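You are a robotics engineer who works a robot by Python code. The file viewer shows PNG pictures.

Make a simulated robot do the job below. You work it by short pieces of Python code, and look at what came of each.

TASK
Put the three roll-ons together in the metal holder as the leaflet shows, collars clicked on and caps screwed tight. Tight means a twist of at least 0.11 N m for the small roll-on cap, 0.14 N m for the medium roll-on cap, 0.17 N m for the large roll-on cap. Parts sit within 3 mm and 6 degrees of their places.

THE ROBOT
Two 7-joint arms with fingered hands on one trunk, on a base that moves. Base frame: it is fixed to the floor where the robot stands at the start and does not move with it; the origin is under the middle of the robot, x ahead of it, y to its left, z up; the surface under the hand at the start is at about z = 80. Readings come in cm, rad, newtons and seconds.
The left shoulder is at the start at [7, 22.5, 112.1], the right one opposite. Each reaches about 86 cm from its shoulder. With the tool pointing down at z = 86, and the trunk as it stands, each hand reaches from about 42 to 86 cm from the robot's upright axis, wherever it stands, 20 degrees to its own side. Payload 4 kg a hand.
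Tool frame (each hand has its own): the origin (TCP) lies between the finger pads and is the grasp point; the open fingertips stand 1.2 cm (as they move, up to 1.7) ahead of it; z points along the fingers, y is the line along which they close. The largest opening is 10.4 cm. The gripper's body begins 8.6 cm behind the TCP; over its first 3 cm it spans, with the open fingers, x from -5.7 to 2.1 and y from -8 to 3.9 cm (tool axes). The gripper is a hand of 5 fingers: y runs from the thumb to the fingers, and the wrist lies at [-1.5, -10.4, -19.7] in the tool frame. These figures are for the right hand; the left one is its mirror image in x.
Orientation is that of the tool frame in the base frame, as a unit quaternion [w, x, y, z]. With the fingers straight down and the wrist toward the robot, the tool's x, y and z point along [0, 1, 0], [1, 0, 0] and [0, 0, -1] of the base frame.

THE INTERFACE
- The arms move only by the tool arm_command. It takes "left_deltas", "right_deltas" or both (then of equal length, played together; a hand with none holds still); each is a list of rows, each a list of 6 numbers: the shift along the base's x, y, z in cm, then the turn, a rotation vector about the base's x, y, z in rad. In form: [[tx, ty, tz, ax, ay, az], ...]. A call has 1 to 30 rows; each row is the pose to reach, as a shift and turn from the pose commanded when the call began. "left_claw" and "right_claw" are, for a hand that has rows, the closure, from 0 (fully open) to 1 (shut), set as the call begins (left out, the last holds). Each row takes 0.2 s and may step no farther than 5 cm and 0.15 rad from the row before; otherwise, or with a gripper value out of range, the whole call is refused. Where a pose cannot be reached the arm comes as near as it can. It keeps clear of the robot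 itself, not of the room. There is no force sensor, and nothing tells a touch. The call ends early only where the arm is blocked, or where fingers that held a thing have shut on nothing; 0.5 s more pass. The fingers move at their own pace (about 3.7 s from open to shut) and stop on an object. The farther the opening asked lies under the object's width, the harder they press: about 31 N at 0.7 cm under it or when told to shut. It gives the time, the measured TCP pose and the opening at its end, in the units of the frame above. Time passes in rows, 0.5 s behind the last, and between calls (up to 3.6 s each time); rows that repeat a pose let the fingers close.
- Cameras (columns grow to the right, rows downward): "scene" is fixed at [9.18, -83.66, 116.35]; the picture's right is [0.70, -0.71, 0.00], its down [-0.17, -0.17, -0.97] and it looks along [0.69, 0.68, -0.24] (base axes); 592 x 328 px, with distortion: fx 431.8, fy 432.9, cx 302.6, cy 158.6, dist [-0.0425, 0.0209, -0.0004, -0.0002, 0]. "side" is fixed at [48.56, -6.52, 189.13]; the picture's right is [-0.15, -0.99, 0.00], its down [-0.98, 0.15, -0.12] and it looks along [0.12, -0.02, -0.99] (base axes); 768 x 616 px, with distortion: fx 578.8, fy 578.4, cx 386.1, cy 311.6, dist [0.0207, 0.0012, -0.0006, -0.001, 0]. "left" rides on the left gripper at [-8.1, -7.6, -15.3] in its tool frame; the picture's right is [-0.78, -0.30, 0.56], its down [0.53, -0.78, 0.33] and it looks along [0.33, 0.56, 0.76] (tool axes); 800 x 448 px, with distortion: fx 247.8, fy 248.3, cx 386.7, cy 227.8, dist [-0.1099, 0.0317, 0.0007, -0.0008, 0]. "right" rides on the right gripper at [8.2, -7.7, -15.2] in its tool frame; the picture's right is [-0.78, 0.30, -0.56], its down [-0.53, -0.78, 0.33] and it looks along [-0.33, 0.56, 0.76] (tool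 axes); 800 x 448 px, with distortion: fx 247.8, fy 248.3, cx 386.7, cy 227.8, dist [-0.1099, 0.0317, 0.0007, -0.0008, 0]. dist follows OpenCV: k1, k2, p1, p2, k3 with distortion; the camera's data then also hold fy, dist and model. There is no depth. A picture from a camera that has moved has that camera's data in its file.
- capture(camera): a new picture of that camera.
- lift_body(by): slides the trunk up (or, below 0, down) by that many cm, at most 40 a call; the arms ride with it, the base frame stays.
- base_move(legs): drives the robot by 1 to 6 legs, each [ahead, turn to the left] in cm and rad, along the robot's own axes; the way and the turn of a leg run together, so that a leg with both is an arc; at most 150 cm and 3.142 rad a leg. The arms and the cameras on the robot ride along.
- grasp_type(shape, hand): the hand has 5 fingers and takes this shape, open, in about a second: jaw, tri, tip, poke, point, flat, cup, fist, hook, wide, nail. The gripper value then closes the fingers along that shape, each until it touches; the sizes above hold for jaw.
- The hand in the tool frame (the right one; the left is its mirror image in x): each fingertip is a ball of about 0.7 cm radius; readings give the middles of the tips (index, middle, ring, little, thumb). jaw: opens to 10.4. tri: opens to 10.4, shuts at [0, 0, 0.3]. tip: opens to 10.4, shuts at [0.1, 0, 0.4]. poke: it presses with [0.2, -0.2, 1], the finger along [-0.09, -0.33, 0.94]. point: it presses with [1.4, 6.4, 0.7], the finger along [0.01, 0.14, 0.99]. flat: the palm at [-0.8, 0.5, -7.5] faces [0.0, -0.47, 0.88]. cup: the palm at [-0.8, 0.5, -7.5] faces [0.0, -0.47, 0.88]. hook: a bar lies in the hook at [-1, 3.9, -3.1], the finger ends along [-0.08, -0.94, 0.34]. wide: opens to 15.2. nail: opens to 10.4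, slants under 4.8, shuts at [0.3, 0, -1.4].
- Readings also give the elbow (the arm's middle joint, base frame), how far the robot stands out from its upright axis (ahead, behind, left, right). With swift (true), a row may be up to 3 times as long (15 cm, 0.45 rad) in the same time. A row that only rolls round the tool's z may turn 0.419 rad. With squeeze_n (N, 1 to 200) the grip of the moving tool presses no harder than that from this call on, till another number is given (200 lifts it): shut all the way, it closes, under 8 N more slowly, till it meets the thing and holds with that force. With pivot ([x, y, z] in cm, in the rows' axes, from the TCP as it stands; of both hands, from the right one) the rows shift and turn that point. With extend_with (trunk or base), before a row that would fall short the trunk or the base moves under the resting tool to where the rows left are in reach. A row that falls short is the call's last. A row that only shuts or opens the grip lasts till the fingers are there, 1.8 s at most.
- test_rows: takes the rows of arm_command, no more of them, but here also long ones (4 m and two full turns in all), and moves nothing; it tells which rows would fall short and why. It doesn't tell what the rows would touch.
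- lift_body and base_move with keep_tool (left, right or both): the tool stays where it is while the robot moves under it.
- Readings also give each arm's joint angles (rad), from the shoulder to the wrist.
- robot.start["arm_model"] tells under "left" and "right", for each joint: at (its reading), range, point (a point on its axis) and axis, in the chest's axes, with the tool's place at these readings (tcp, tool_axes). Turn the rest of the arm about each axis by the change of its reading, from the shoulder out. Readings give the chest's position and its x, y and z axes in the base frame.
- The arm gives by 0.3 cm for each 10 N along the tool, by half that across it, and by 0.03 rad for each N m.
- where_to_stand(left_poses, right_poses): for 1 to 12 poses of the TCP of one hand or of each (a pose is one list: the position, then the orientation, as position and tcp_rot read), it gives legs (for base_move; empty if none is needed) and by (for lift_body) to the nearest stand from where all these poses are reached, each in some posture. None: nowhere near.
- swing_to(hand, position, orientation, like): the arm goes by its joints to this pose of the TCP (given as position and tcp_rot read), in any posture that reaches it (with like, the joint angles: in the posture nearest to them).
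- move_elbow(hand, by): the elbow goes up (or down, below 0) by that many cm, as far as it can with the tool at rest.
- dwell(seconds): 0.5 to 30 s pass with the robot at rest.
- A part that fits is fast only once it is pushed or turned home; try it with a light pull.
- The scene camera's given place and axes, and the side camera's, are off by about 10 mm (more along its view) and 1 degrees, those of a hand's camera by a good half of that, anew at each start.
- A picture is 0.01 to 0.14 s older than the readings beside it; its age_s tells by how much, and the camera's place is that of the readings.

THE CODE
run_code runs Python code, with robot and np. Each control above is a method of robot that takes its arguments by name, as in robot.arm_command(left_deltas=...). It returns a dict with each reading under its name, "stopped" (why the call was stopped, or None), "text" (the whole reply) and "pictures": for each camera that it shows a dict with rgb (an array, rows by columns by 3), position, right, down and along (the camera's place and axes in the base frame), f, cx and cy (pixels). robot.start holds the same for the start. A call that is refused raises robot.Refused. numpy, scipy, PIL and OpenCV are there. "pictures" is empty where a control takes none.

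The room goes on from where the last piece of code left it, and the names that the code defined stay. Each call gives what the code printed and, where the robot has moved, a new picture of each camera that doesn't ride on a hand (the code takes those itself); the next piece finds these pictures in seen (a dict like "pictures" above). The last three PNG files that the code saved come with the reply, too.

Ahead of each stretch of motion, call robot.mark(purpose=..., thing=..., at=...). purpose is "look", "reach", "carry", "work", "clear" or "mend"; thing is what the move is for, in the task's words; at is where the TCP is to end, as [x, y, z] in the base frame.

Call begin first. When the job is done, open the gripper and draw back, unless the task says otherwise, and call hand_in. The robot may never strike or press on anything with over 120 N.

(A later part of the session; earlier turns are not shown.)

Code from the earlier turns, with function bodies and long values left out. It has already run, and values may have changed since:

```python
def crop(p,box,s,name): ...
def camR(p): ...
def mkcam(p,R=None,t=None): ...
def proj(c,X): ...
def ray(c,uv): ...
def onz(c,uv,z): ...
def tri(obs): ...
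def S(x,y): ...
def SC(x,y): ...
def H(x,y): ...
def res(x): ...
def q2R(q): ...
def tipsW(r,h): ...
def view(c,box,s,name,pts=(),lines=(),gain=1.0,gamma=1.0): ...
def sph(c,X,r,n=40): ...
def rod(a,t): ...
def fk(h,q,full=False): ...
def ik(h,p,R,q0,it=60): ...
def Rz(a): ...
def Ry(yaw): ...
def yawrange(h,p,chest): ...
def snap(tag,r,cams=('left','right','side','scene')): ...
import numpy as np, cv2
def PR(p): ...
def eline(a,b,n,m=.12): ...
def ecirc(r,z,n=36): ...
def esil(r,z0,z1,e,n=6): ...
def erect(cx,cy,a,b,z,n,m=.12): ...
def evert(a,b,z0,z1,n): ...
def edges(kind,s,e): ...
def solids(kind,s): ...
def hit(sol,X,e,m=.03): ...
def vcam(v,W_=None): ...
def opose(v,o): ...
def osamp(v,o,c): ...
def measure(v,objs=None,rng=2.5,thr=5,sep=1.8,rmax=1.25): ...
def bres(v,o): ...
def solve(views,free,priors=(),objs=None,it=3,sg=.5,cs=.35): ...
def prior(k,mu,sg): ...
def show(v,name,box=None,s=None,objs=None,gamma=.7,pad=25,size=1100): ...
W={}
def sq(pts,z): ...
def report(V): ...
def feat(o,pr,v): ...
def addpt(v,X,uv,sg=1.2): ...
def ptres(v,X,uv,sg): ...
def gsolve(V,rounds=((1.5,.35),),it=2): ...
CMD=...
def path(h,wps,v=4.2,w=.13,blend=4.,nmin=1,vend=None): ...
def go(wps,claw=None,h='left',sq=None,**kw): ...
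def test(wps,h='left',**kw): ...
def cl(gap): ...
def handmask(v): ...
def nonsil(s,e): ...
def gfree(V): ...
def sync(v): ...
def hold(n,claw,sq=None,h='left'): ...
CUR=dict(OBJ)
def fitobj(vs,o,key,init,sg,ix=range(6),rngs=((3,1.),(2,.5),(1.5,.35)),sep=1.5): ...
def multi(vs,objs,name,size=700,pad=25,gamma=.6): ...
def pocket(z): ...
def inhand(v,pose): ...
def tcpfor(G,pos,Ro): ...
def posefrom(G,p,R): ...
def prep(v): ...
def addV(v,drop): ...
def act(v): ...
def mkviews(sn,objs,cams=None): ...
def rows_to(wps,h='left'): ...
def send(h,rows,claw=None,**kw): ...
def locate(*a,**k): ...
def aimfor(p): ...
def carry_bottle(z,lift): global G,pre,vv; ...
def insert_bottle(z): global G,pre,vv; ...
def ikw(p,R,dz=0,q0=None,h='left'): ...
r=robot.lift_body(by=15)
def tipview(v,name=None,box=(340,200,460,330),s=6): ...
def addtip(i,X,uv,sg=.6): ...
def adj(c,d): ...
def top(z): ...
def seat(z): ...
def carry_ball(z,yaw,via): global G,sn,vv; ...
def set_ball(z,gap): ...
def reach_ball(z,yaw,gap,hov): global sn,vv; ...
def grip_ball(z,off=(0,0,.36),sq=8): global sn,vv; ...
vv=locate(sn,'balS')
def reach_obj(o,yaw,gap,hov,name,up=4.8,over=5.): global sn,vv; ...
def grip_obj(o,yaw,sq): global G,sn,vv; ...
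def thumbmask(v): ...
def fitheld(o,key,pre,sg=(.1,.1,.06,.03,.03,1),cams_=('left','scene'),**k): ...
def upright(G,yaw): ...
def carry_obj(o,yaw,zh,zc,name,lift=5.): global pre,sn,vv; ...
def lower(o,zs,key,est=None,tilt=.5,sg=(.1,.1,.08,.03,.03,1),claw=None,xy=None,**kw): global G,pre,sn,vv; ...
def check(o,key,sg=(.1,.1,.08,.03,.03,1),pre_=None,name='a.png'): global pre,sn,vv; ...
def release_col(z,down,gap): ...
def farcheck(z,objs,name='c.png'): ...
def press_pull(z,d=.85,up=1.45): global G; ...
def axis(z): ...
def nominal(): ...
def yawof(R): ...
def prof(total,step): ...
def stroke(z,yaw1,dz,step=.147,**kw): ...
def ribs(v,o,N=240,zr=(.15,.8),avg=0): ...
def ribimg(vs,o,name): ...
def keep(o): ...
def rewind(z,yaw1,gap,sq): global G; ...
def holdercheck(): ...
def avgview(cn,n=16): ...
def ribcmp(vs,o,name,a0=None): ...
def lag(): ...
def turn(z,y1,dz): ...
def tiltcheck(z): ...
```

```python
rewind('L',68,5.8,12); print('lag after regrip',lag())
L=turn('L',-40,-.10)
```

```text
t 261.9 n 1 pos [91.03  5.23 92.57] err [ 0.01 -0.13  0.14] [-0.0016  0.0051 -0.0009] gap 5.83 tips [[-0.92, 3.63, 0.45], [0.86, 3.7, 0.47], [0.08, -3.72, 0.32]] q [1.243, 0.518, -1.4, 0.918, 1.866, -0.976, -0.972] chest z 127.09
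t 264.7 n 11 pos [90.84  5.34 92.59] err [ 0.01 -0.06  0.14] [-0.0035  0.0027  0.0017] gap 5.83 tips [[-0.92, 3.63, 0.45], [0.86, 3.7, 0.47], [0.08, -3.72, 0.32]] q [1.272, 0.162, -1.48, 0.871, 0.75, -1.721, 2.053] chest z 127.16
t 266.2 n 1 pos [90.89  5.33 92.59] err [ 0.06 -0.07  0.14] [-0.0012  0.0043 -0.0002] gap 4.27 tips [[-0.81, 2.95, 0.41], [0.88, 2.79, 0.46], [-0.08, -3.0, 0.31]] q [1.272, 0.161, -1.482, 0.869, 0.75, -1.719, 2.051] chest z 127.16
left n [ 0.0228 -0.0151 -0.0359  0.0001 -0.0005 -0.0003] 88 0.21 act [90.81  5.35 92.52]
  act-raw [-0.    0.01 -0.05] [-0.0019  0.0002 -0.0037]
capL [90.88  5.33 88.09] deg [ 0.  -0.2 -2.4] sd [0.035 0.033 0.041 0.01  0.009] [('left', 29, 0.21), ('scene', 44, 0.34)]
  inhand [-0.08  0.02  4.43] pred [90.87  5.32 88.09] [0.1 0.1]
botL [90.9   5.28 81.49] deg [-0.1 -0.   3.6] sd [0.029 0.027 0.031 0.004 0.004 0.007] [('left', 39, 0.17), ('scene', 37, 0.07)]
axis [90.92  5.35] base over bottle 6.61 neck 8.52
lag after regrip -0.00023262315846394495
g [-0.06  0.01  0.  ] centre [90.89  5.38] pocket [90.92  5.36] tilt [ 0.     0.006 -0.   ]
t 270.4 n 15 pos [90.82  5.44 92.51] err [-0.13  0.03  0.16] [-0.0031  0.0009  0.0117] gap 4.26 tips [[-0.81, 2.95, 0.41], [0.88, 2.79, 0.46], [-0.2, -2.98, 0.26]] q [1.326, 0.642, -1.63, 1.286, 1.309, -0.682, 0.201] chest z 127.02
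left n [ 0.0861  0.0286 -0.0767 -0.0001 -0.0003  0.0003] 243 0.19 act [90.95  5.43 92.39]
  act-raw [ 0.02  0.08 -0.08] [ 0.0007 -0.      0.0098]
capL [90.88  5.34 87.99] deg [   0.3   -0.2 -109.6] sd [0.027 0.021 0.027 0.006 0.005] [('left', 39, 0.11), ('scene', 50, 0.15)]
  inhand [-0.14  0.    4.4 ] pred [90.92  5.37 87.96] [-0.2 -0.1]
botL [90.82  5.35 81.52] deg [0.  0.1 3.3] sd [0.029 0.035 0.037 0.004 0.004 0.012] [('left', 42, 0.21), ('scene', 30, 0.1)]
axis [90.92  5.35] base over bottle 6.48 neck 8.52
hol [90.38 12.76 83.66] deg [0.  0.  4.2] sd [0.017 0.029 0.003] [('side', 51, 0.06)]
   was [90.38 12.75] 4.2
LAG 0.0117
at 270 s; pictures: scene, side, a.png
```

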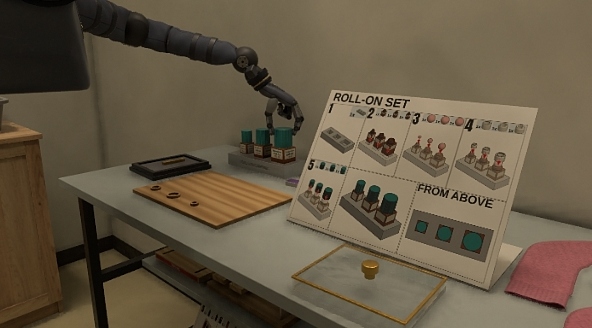

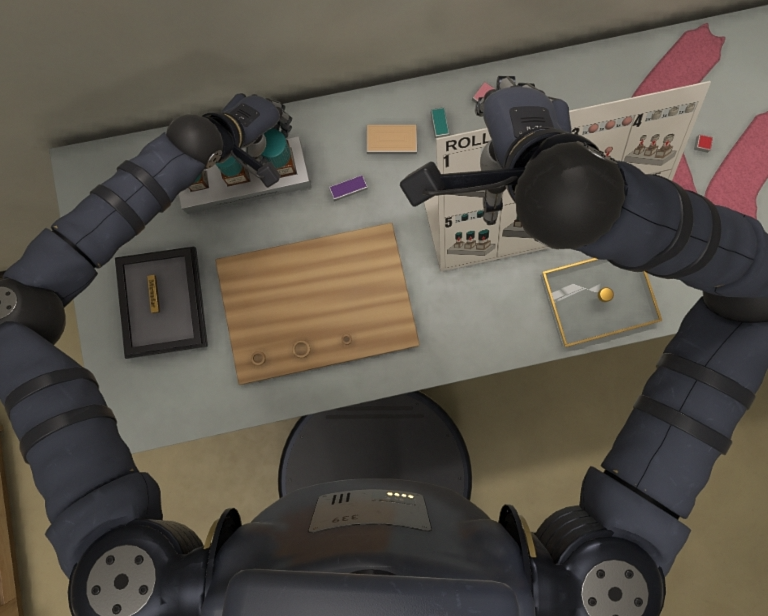

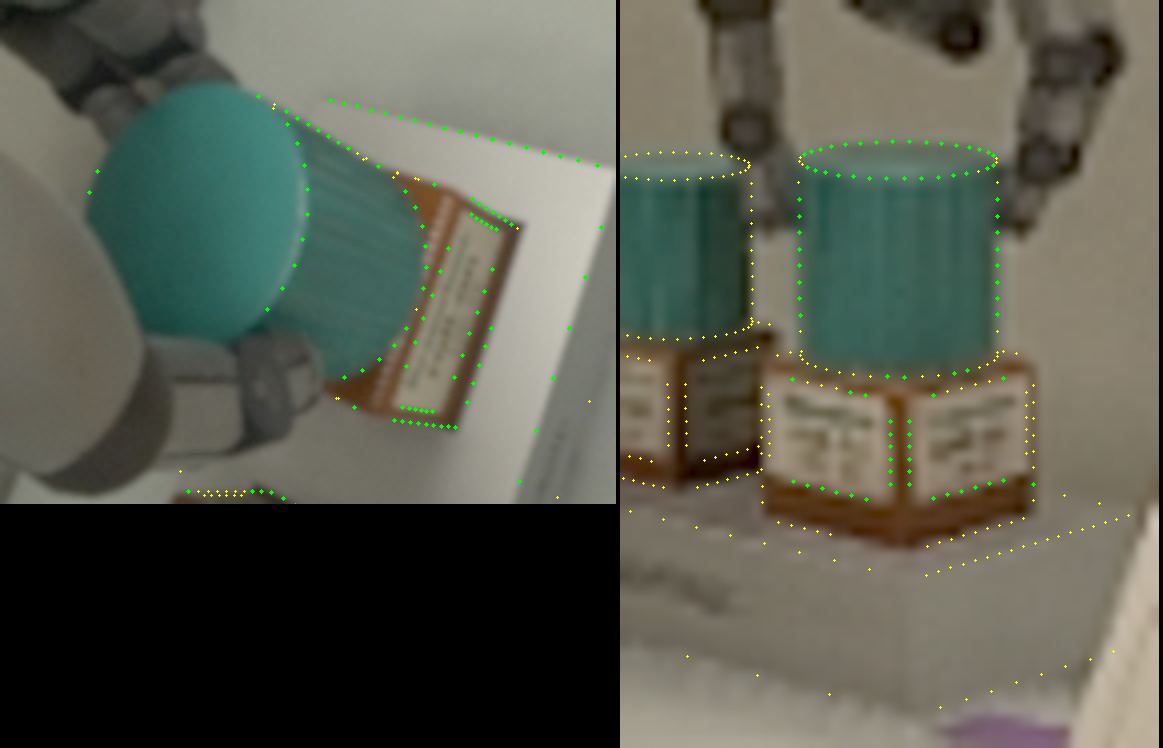

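```python
robot.mark(purpose='clear',thing='large roll-on cap',at=[72,18,106])
hold(1,cl(6.1)); print('rebound lag',lag())
check('capL','capL3',pre_=np.r_[90.9,5.35,88.0,0,0,0]); tiltcheck('L')
```

```text
t 272.5 n 1 pos [90.76  5.27 92.41] err [-0.19 -0.14  0.06] [-0.0004 -0.0001 -0.0017] gap 6.29 tips [[-0.96, 3.75, 0.42], [0.89, 3.78, 0.41], [0.06, -3.94, 0.37]] q [1.325, 0.641, -1.628, 1.283, 1.321, -0.682, 0.18] chest z 127.02
rebound lag -0.0016994515989472226
left n [ 0.0712  0.0878 -0.0489 -0.0002 -0.0004  0.0008] 238 0.2 act [90.88  5.37 92.39]
  act-raw [-0.05  0.02 -0.09] [ 0.0019 -0.001  -0.0022]
capL [90.91  5.35 87.99] deg [ 0.2 -0.2  0. ] sd [0.026 0.022 0.026 0.006 0.005] [('left', 45, 0.12), ('scene', 51, 0.17)]
  inhand [-0.02  0.05  4.4 ] pred [90.9   5.35 88.  ] [0. 0.]
botL [90.83  5.36 81.5 ] deg [-0.   0.1  3.5] sd [0.029 0.035 0.035 0.004 0.004 0.013] [('left', 42, 0.23), ('scene', 34, 0.07)]
axis [90.92  5.35] base over bottle 6.48 neck 8.52
botL [90.79  5.36 81.49] deg [-0.   0.5  3.6] sd [0.048 0.063 0.039 0.011 0.009 0.013] [('left', 42, 0.22), ('scene', 34, 0.07)]
at 273 s; pictures: scene, side, a.png
```

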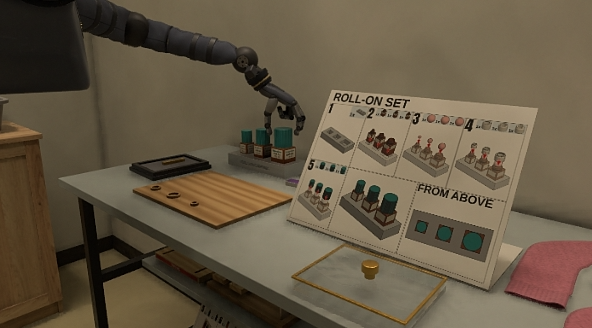

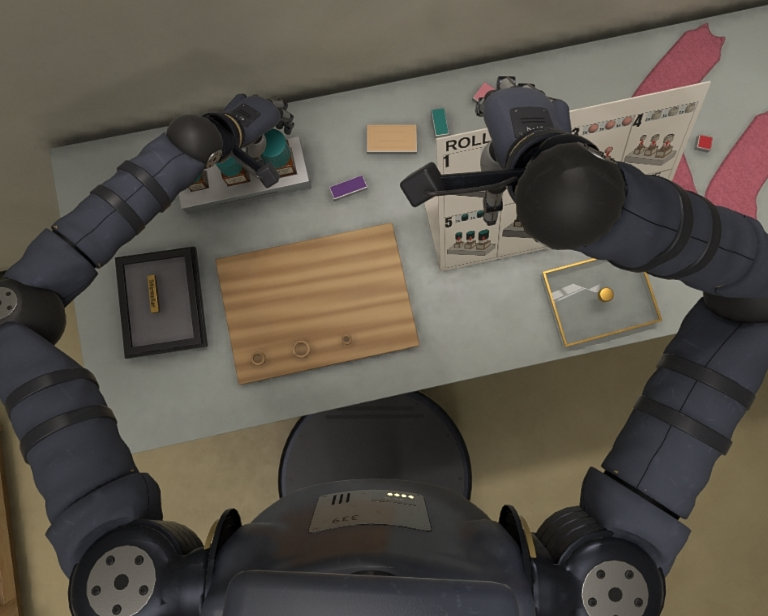

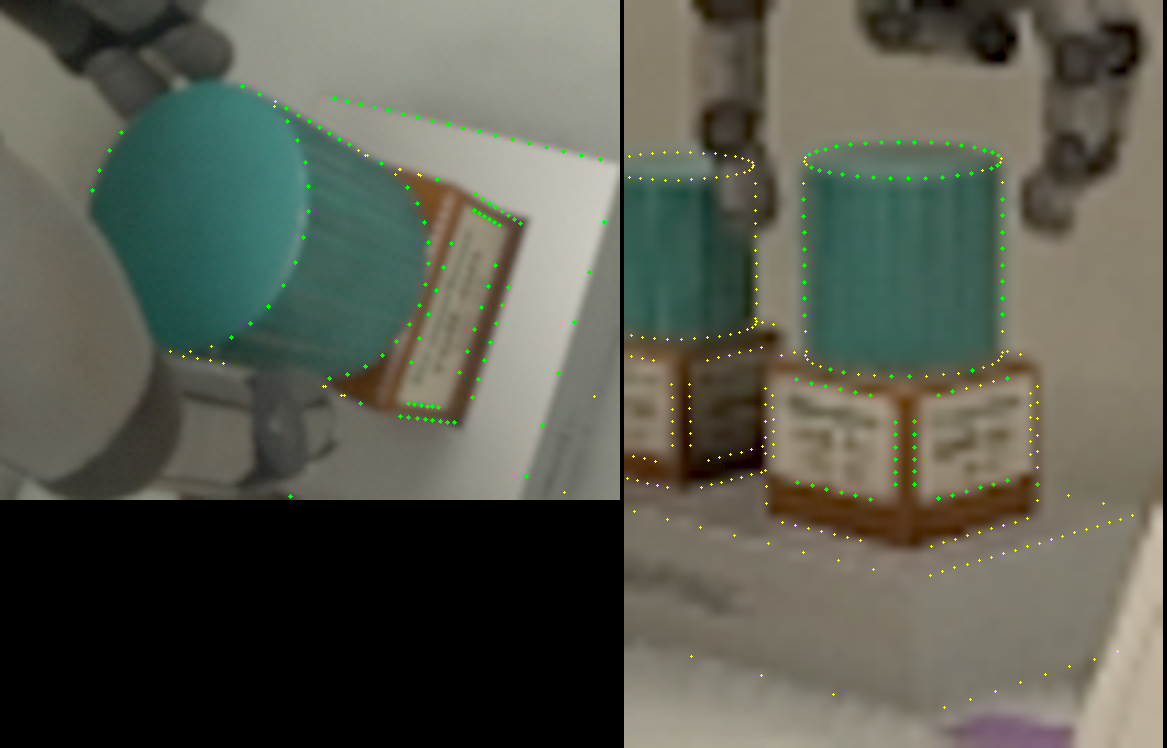

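```python
nominal()
p0=CMD['left'][0]
wps=[(p0+[0,0,6.5],None),(np.array([72,18,106.]),Ry(-20))]
print(test(wps))
go(wps,claw=0)
print(r['stopped'],r['left_position'],r['left_finger_gap'])
for k in ('colL','balL'): CUR.pop(k,None)
sn=snap('final',r); vv=locate(sn,None)
for z in 'SML':
    for k in ('bot','cap'):
        o=k+z
        fitobj([vv['side'],vv['scene'],vv['left']],o,o+'5',W[o+'3'],[.15,.15,.2,.03,.03,.05])
    print(z,'pocket',pocket(z).round(2),'cap over bottle',(W['cap'+z+'5'][2]-W['bot'+z+'5'][2]).round(2),'neck',W['sh_bot'+z][5].round(2))
holdercheck()
multi([vv['left'],vv['scene']],['botS','botL','capL','capS'],'a.png',size=750,pad=20)
```

```text
every row is in reach
left fingertips at the last pose, as now bent (base frame): [[75.1, 15.9, 105.7], [75.8, 17.4, 105.7], [72.2, 20.6, 111.6], [72.4, 21.6, 112.3], [68.3, 19.3, 105.8]]
None
t 274.9 n 10 pos [ 71.89  17.99 106.08] err [-0.11 -0.01  0.08] [ 0.0028 -0.0005 -0.0019] gap 10.14 tips [[-0.95, 5.93, 0.32], [0.77, 5.94, 0.39], [-0.02, -6.07, 0.17]] q [1.532, 1.346, -1.573, 2.29, 1.058, -1.089, 0.864] chest z 127.01
None [71.89, 17.99, 106.08] 10.14
left n [ 0.0506 -0.0305 -0.0157  0.0003 -0.0007 -0.001 ] 375 0.26 act [ 71.89  17.99 106.11]
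  act-raw [-0.09  0.05 -0.01] [ 0.0014  0.0004 -0.0056]
botS [89.77 20.74 81.47] deg [0.2 0.  3.4] sd [0.107 0.081 0.135 0.019 0.022 0.033] [('side', 9, 0.14), ('scene', 7, 0.12), ('left', 22, 0.21)]
capS [89.84 20.68 86.9 ] deg [-0.7  0.1 -0. ] sd [0.056 0.05  0.053 0.015 0.015 0.05 ] [('side', 27, 0.17), ('scene', 30, 0.32), ('left', 33, 0.22)]
S pocket [89.8  20.68 83.66] cap over bottle 5.43 neck 7.45
botM [90.11 13.54 81.42] deg [-0.7  1.2  4.7] sd [0.093 0.096 0.058 0.017 0.016 0.026] [('side', 18, 0.22), ('scene', 28, 0.23), ('left', 25, 0.24)]
capM [90.32 13.6  87.64] deg [ 0.4 -0.5  0. ] sd [0.038 0.034 0.036 0.01  0.009 0.05 ] [('side', 37, 0.14), ('scene', 34, 0.1), ('left', 44, 0.22)]
M pocket [90.32 13.54 83.66] cap over bottle 6.22 neck 8.1
botL [90.86  5.36 81.46] deg [-0.2  0.3  3.3] sd [0.06  0.061 0.038 0.011 0.011 0.014] [('side', 31, 0.13), ('scene', 37, 0.07), ('left', 36, 0.22)]
capL [90.92  5.37 88.  ] deg [ 0.2 -0.2  0. ] sd [0.035 0.031 0.026 0.007 0.007 0.05 ] [('side', 40, 0.19), ('scene', 46, 0.11), ('left', 52, 0.19)]
L pocket [90.92  5.36 83.66] cap over bottle 6.54 neck 8.52
hol [90.39 12.74 83.66] deg [0.  0.  4.2] sd [0.019 0.028 0.003] [('side', 55, 0.12)]
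   was [90.38 12.75] 4.2
at 275 s; pictures: scene, side, a.png
```

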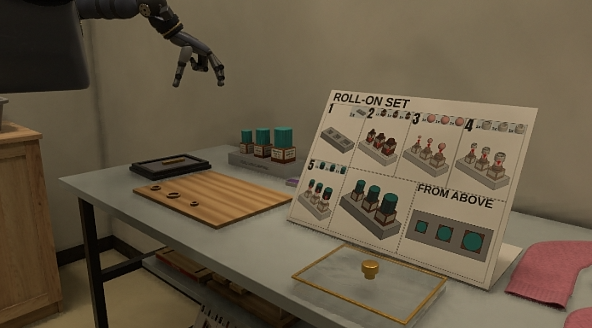

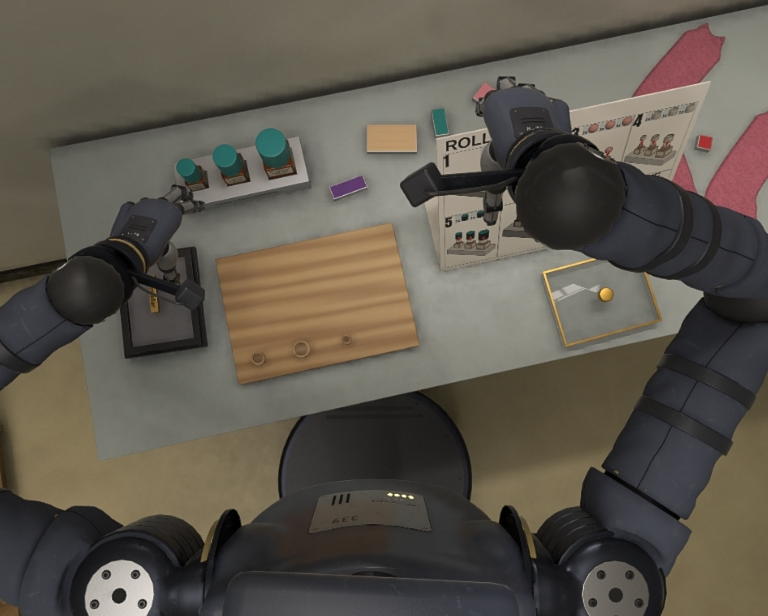

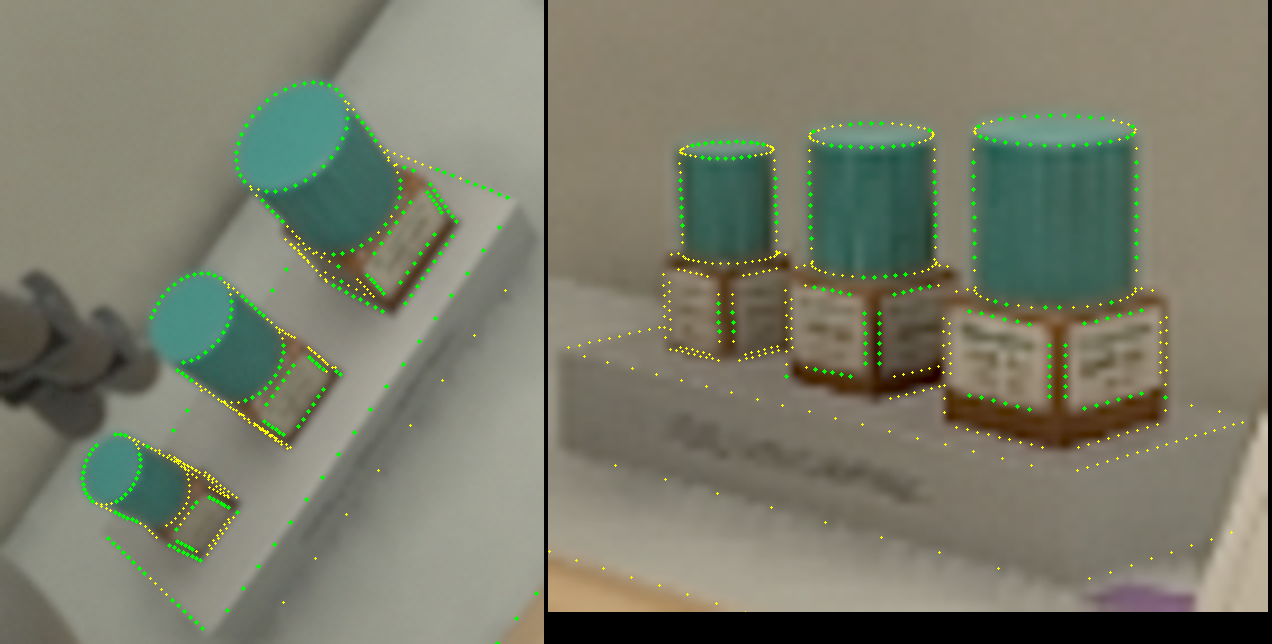

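```python
import cv2
from PIL import Image
def avg(cam,n=8): return np.mean([robot.capture(camera=cam)['pictures'][cam]['rgb'].astype(float) for _ in range(n)],0)
sc=avg('scene'); sd=avg('side',3)
crop=cv2.resize(sc[80:290,215:545],None,fx=4.2,fy=4.2,interpolation=cv2.INTER_CUBIC)
Image.fromarray(np.clip(crop*1.35,0,255).astype(np.uint8)).save('a.png')
s0=robot.start['pictures']['side']['rgb']
Image.fromarray(np.hstack([s0[:470],sd[:470].astype(np.uint8)])).save('b.png')
c0=robot.start['pictures']['scene']['rgb']
Image.fromarray(np.hstack([c0,sc.astype(np.uint8)])).save('c.png')
```

```text
at 275 s; pictures: a.png, b.png, c.png
```

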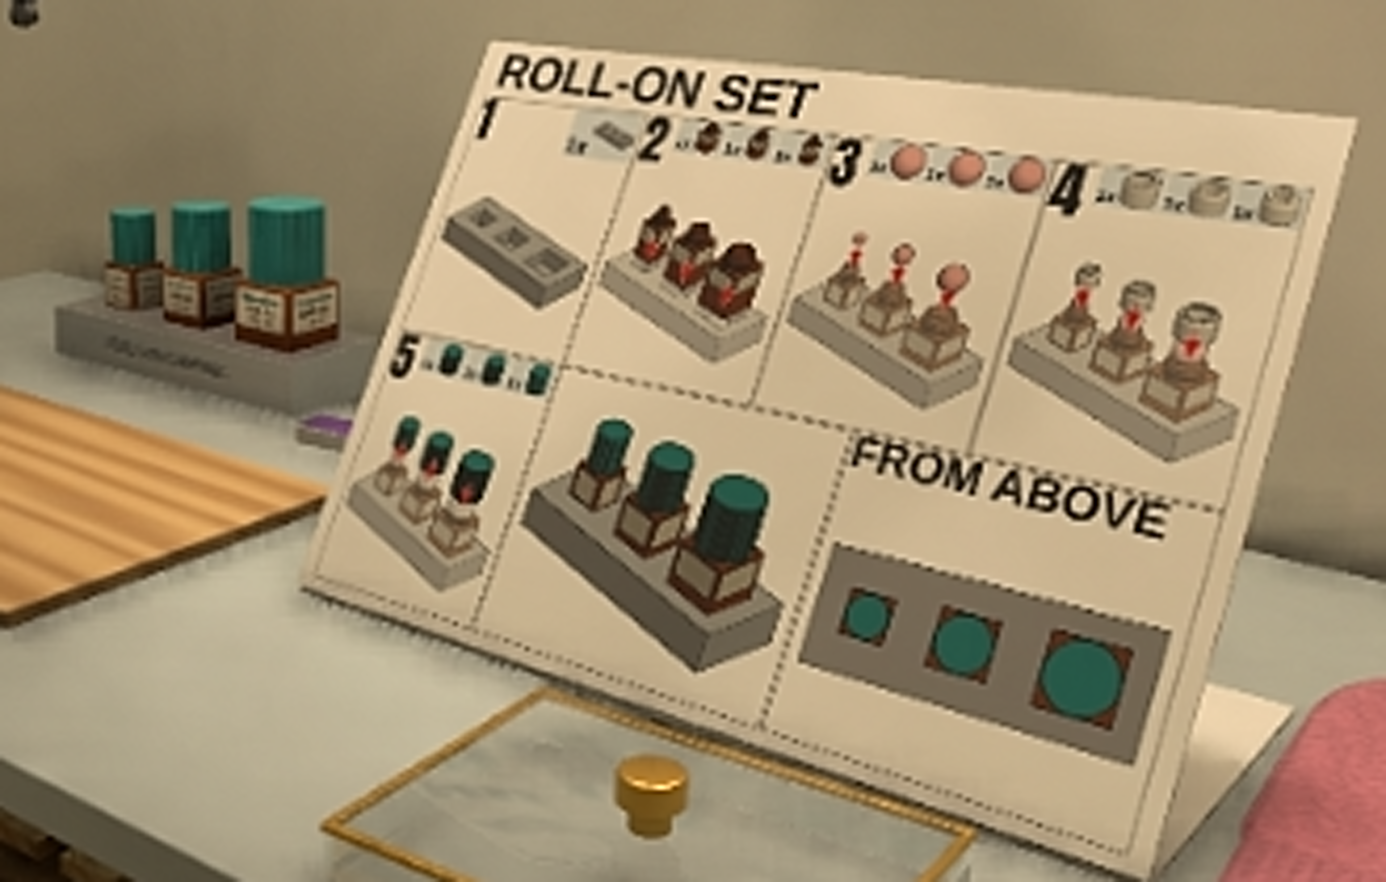

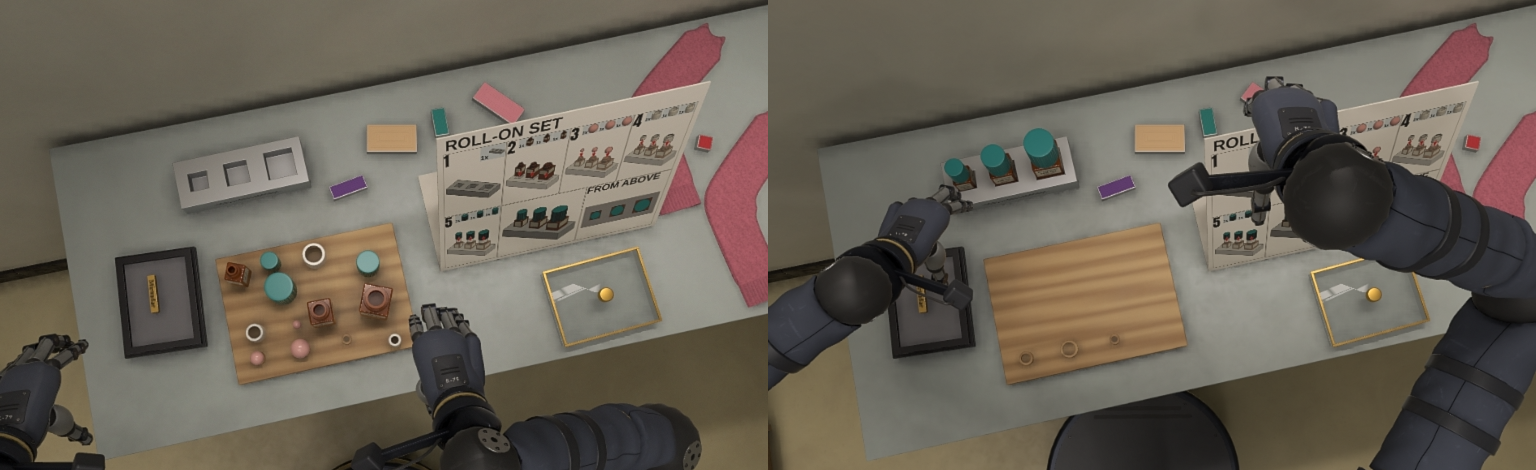

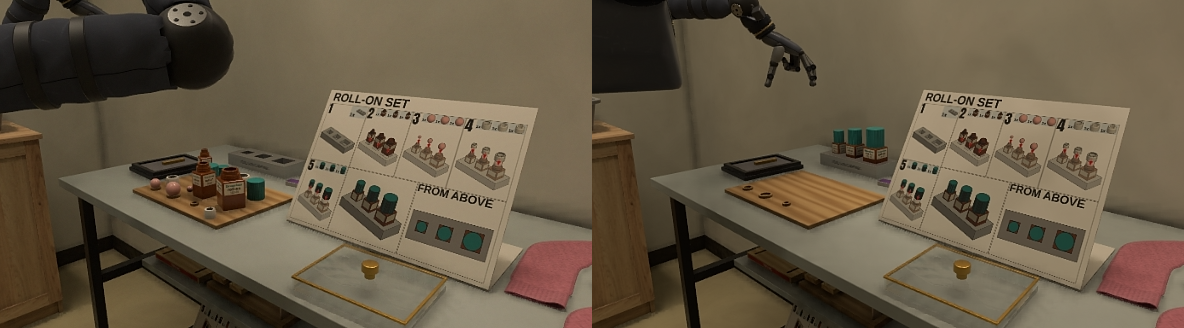

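Request:
hand_in()

```text
Handed in.
```

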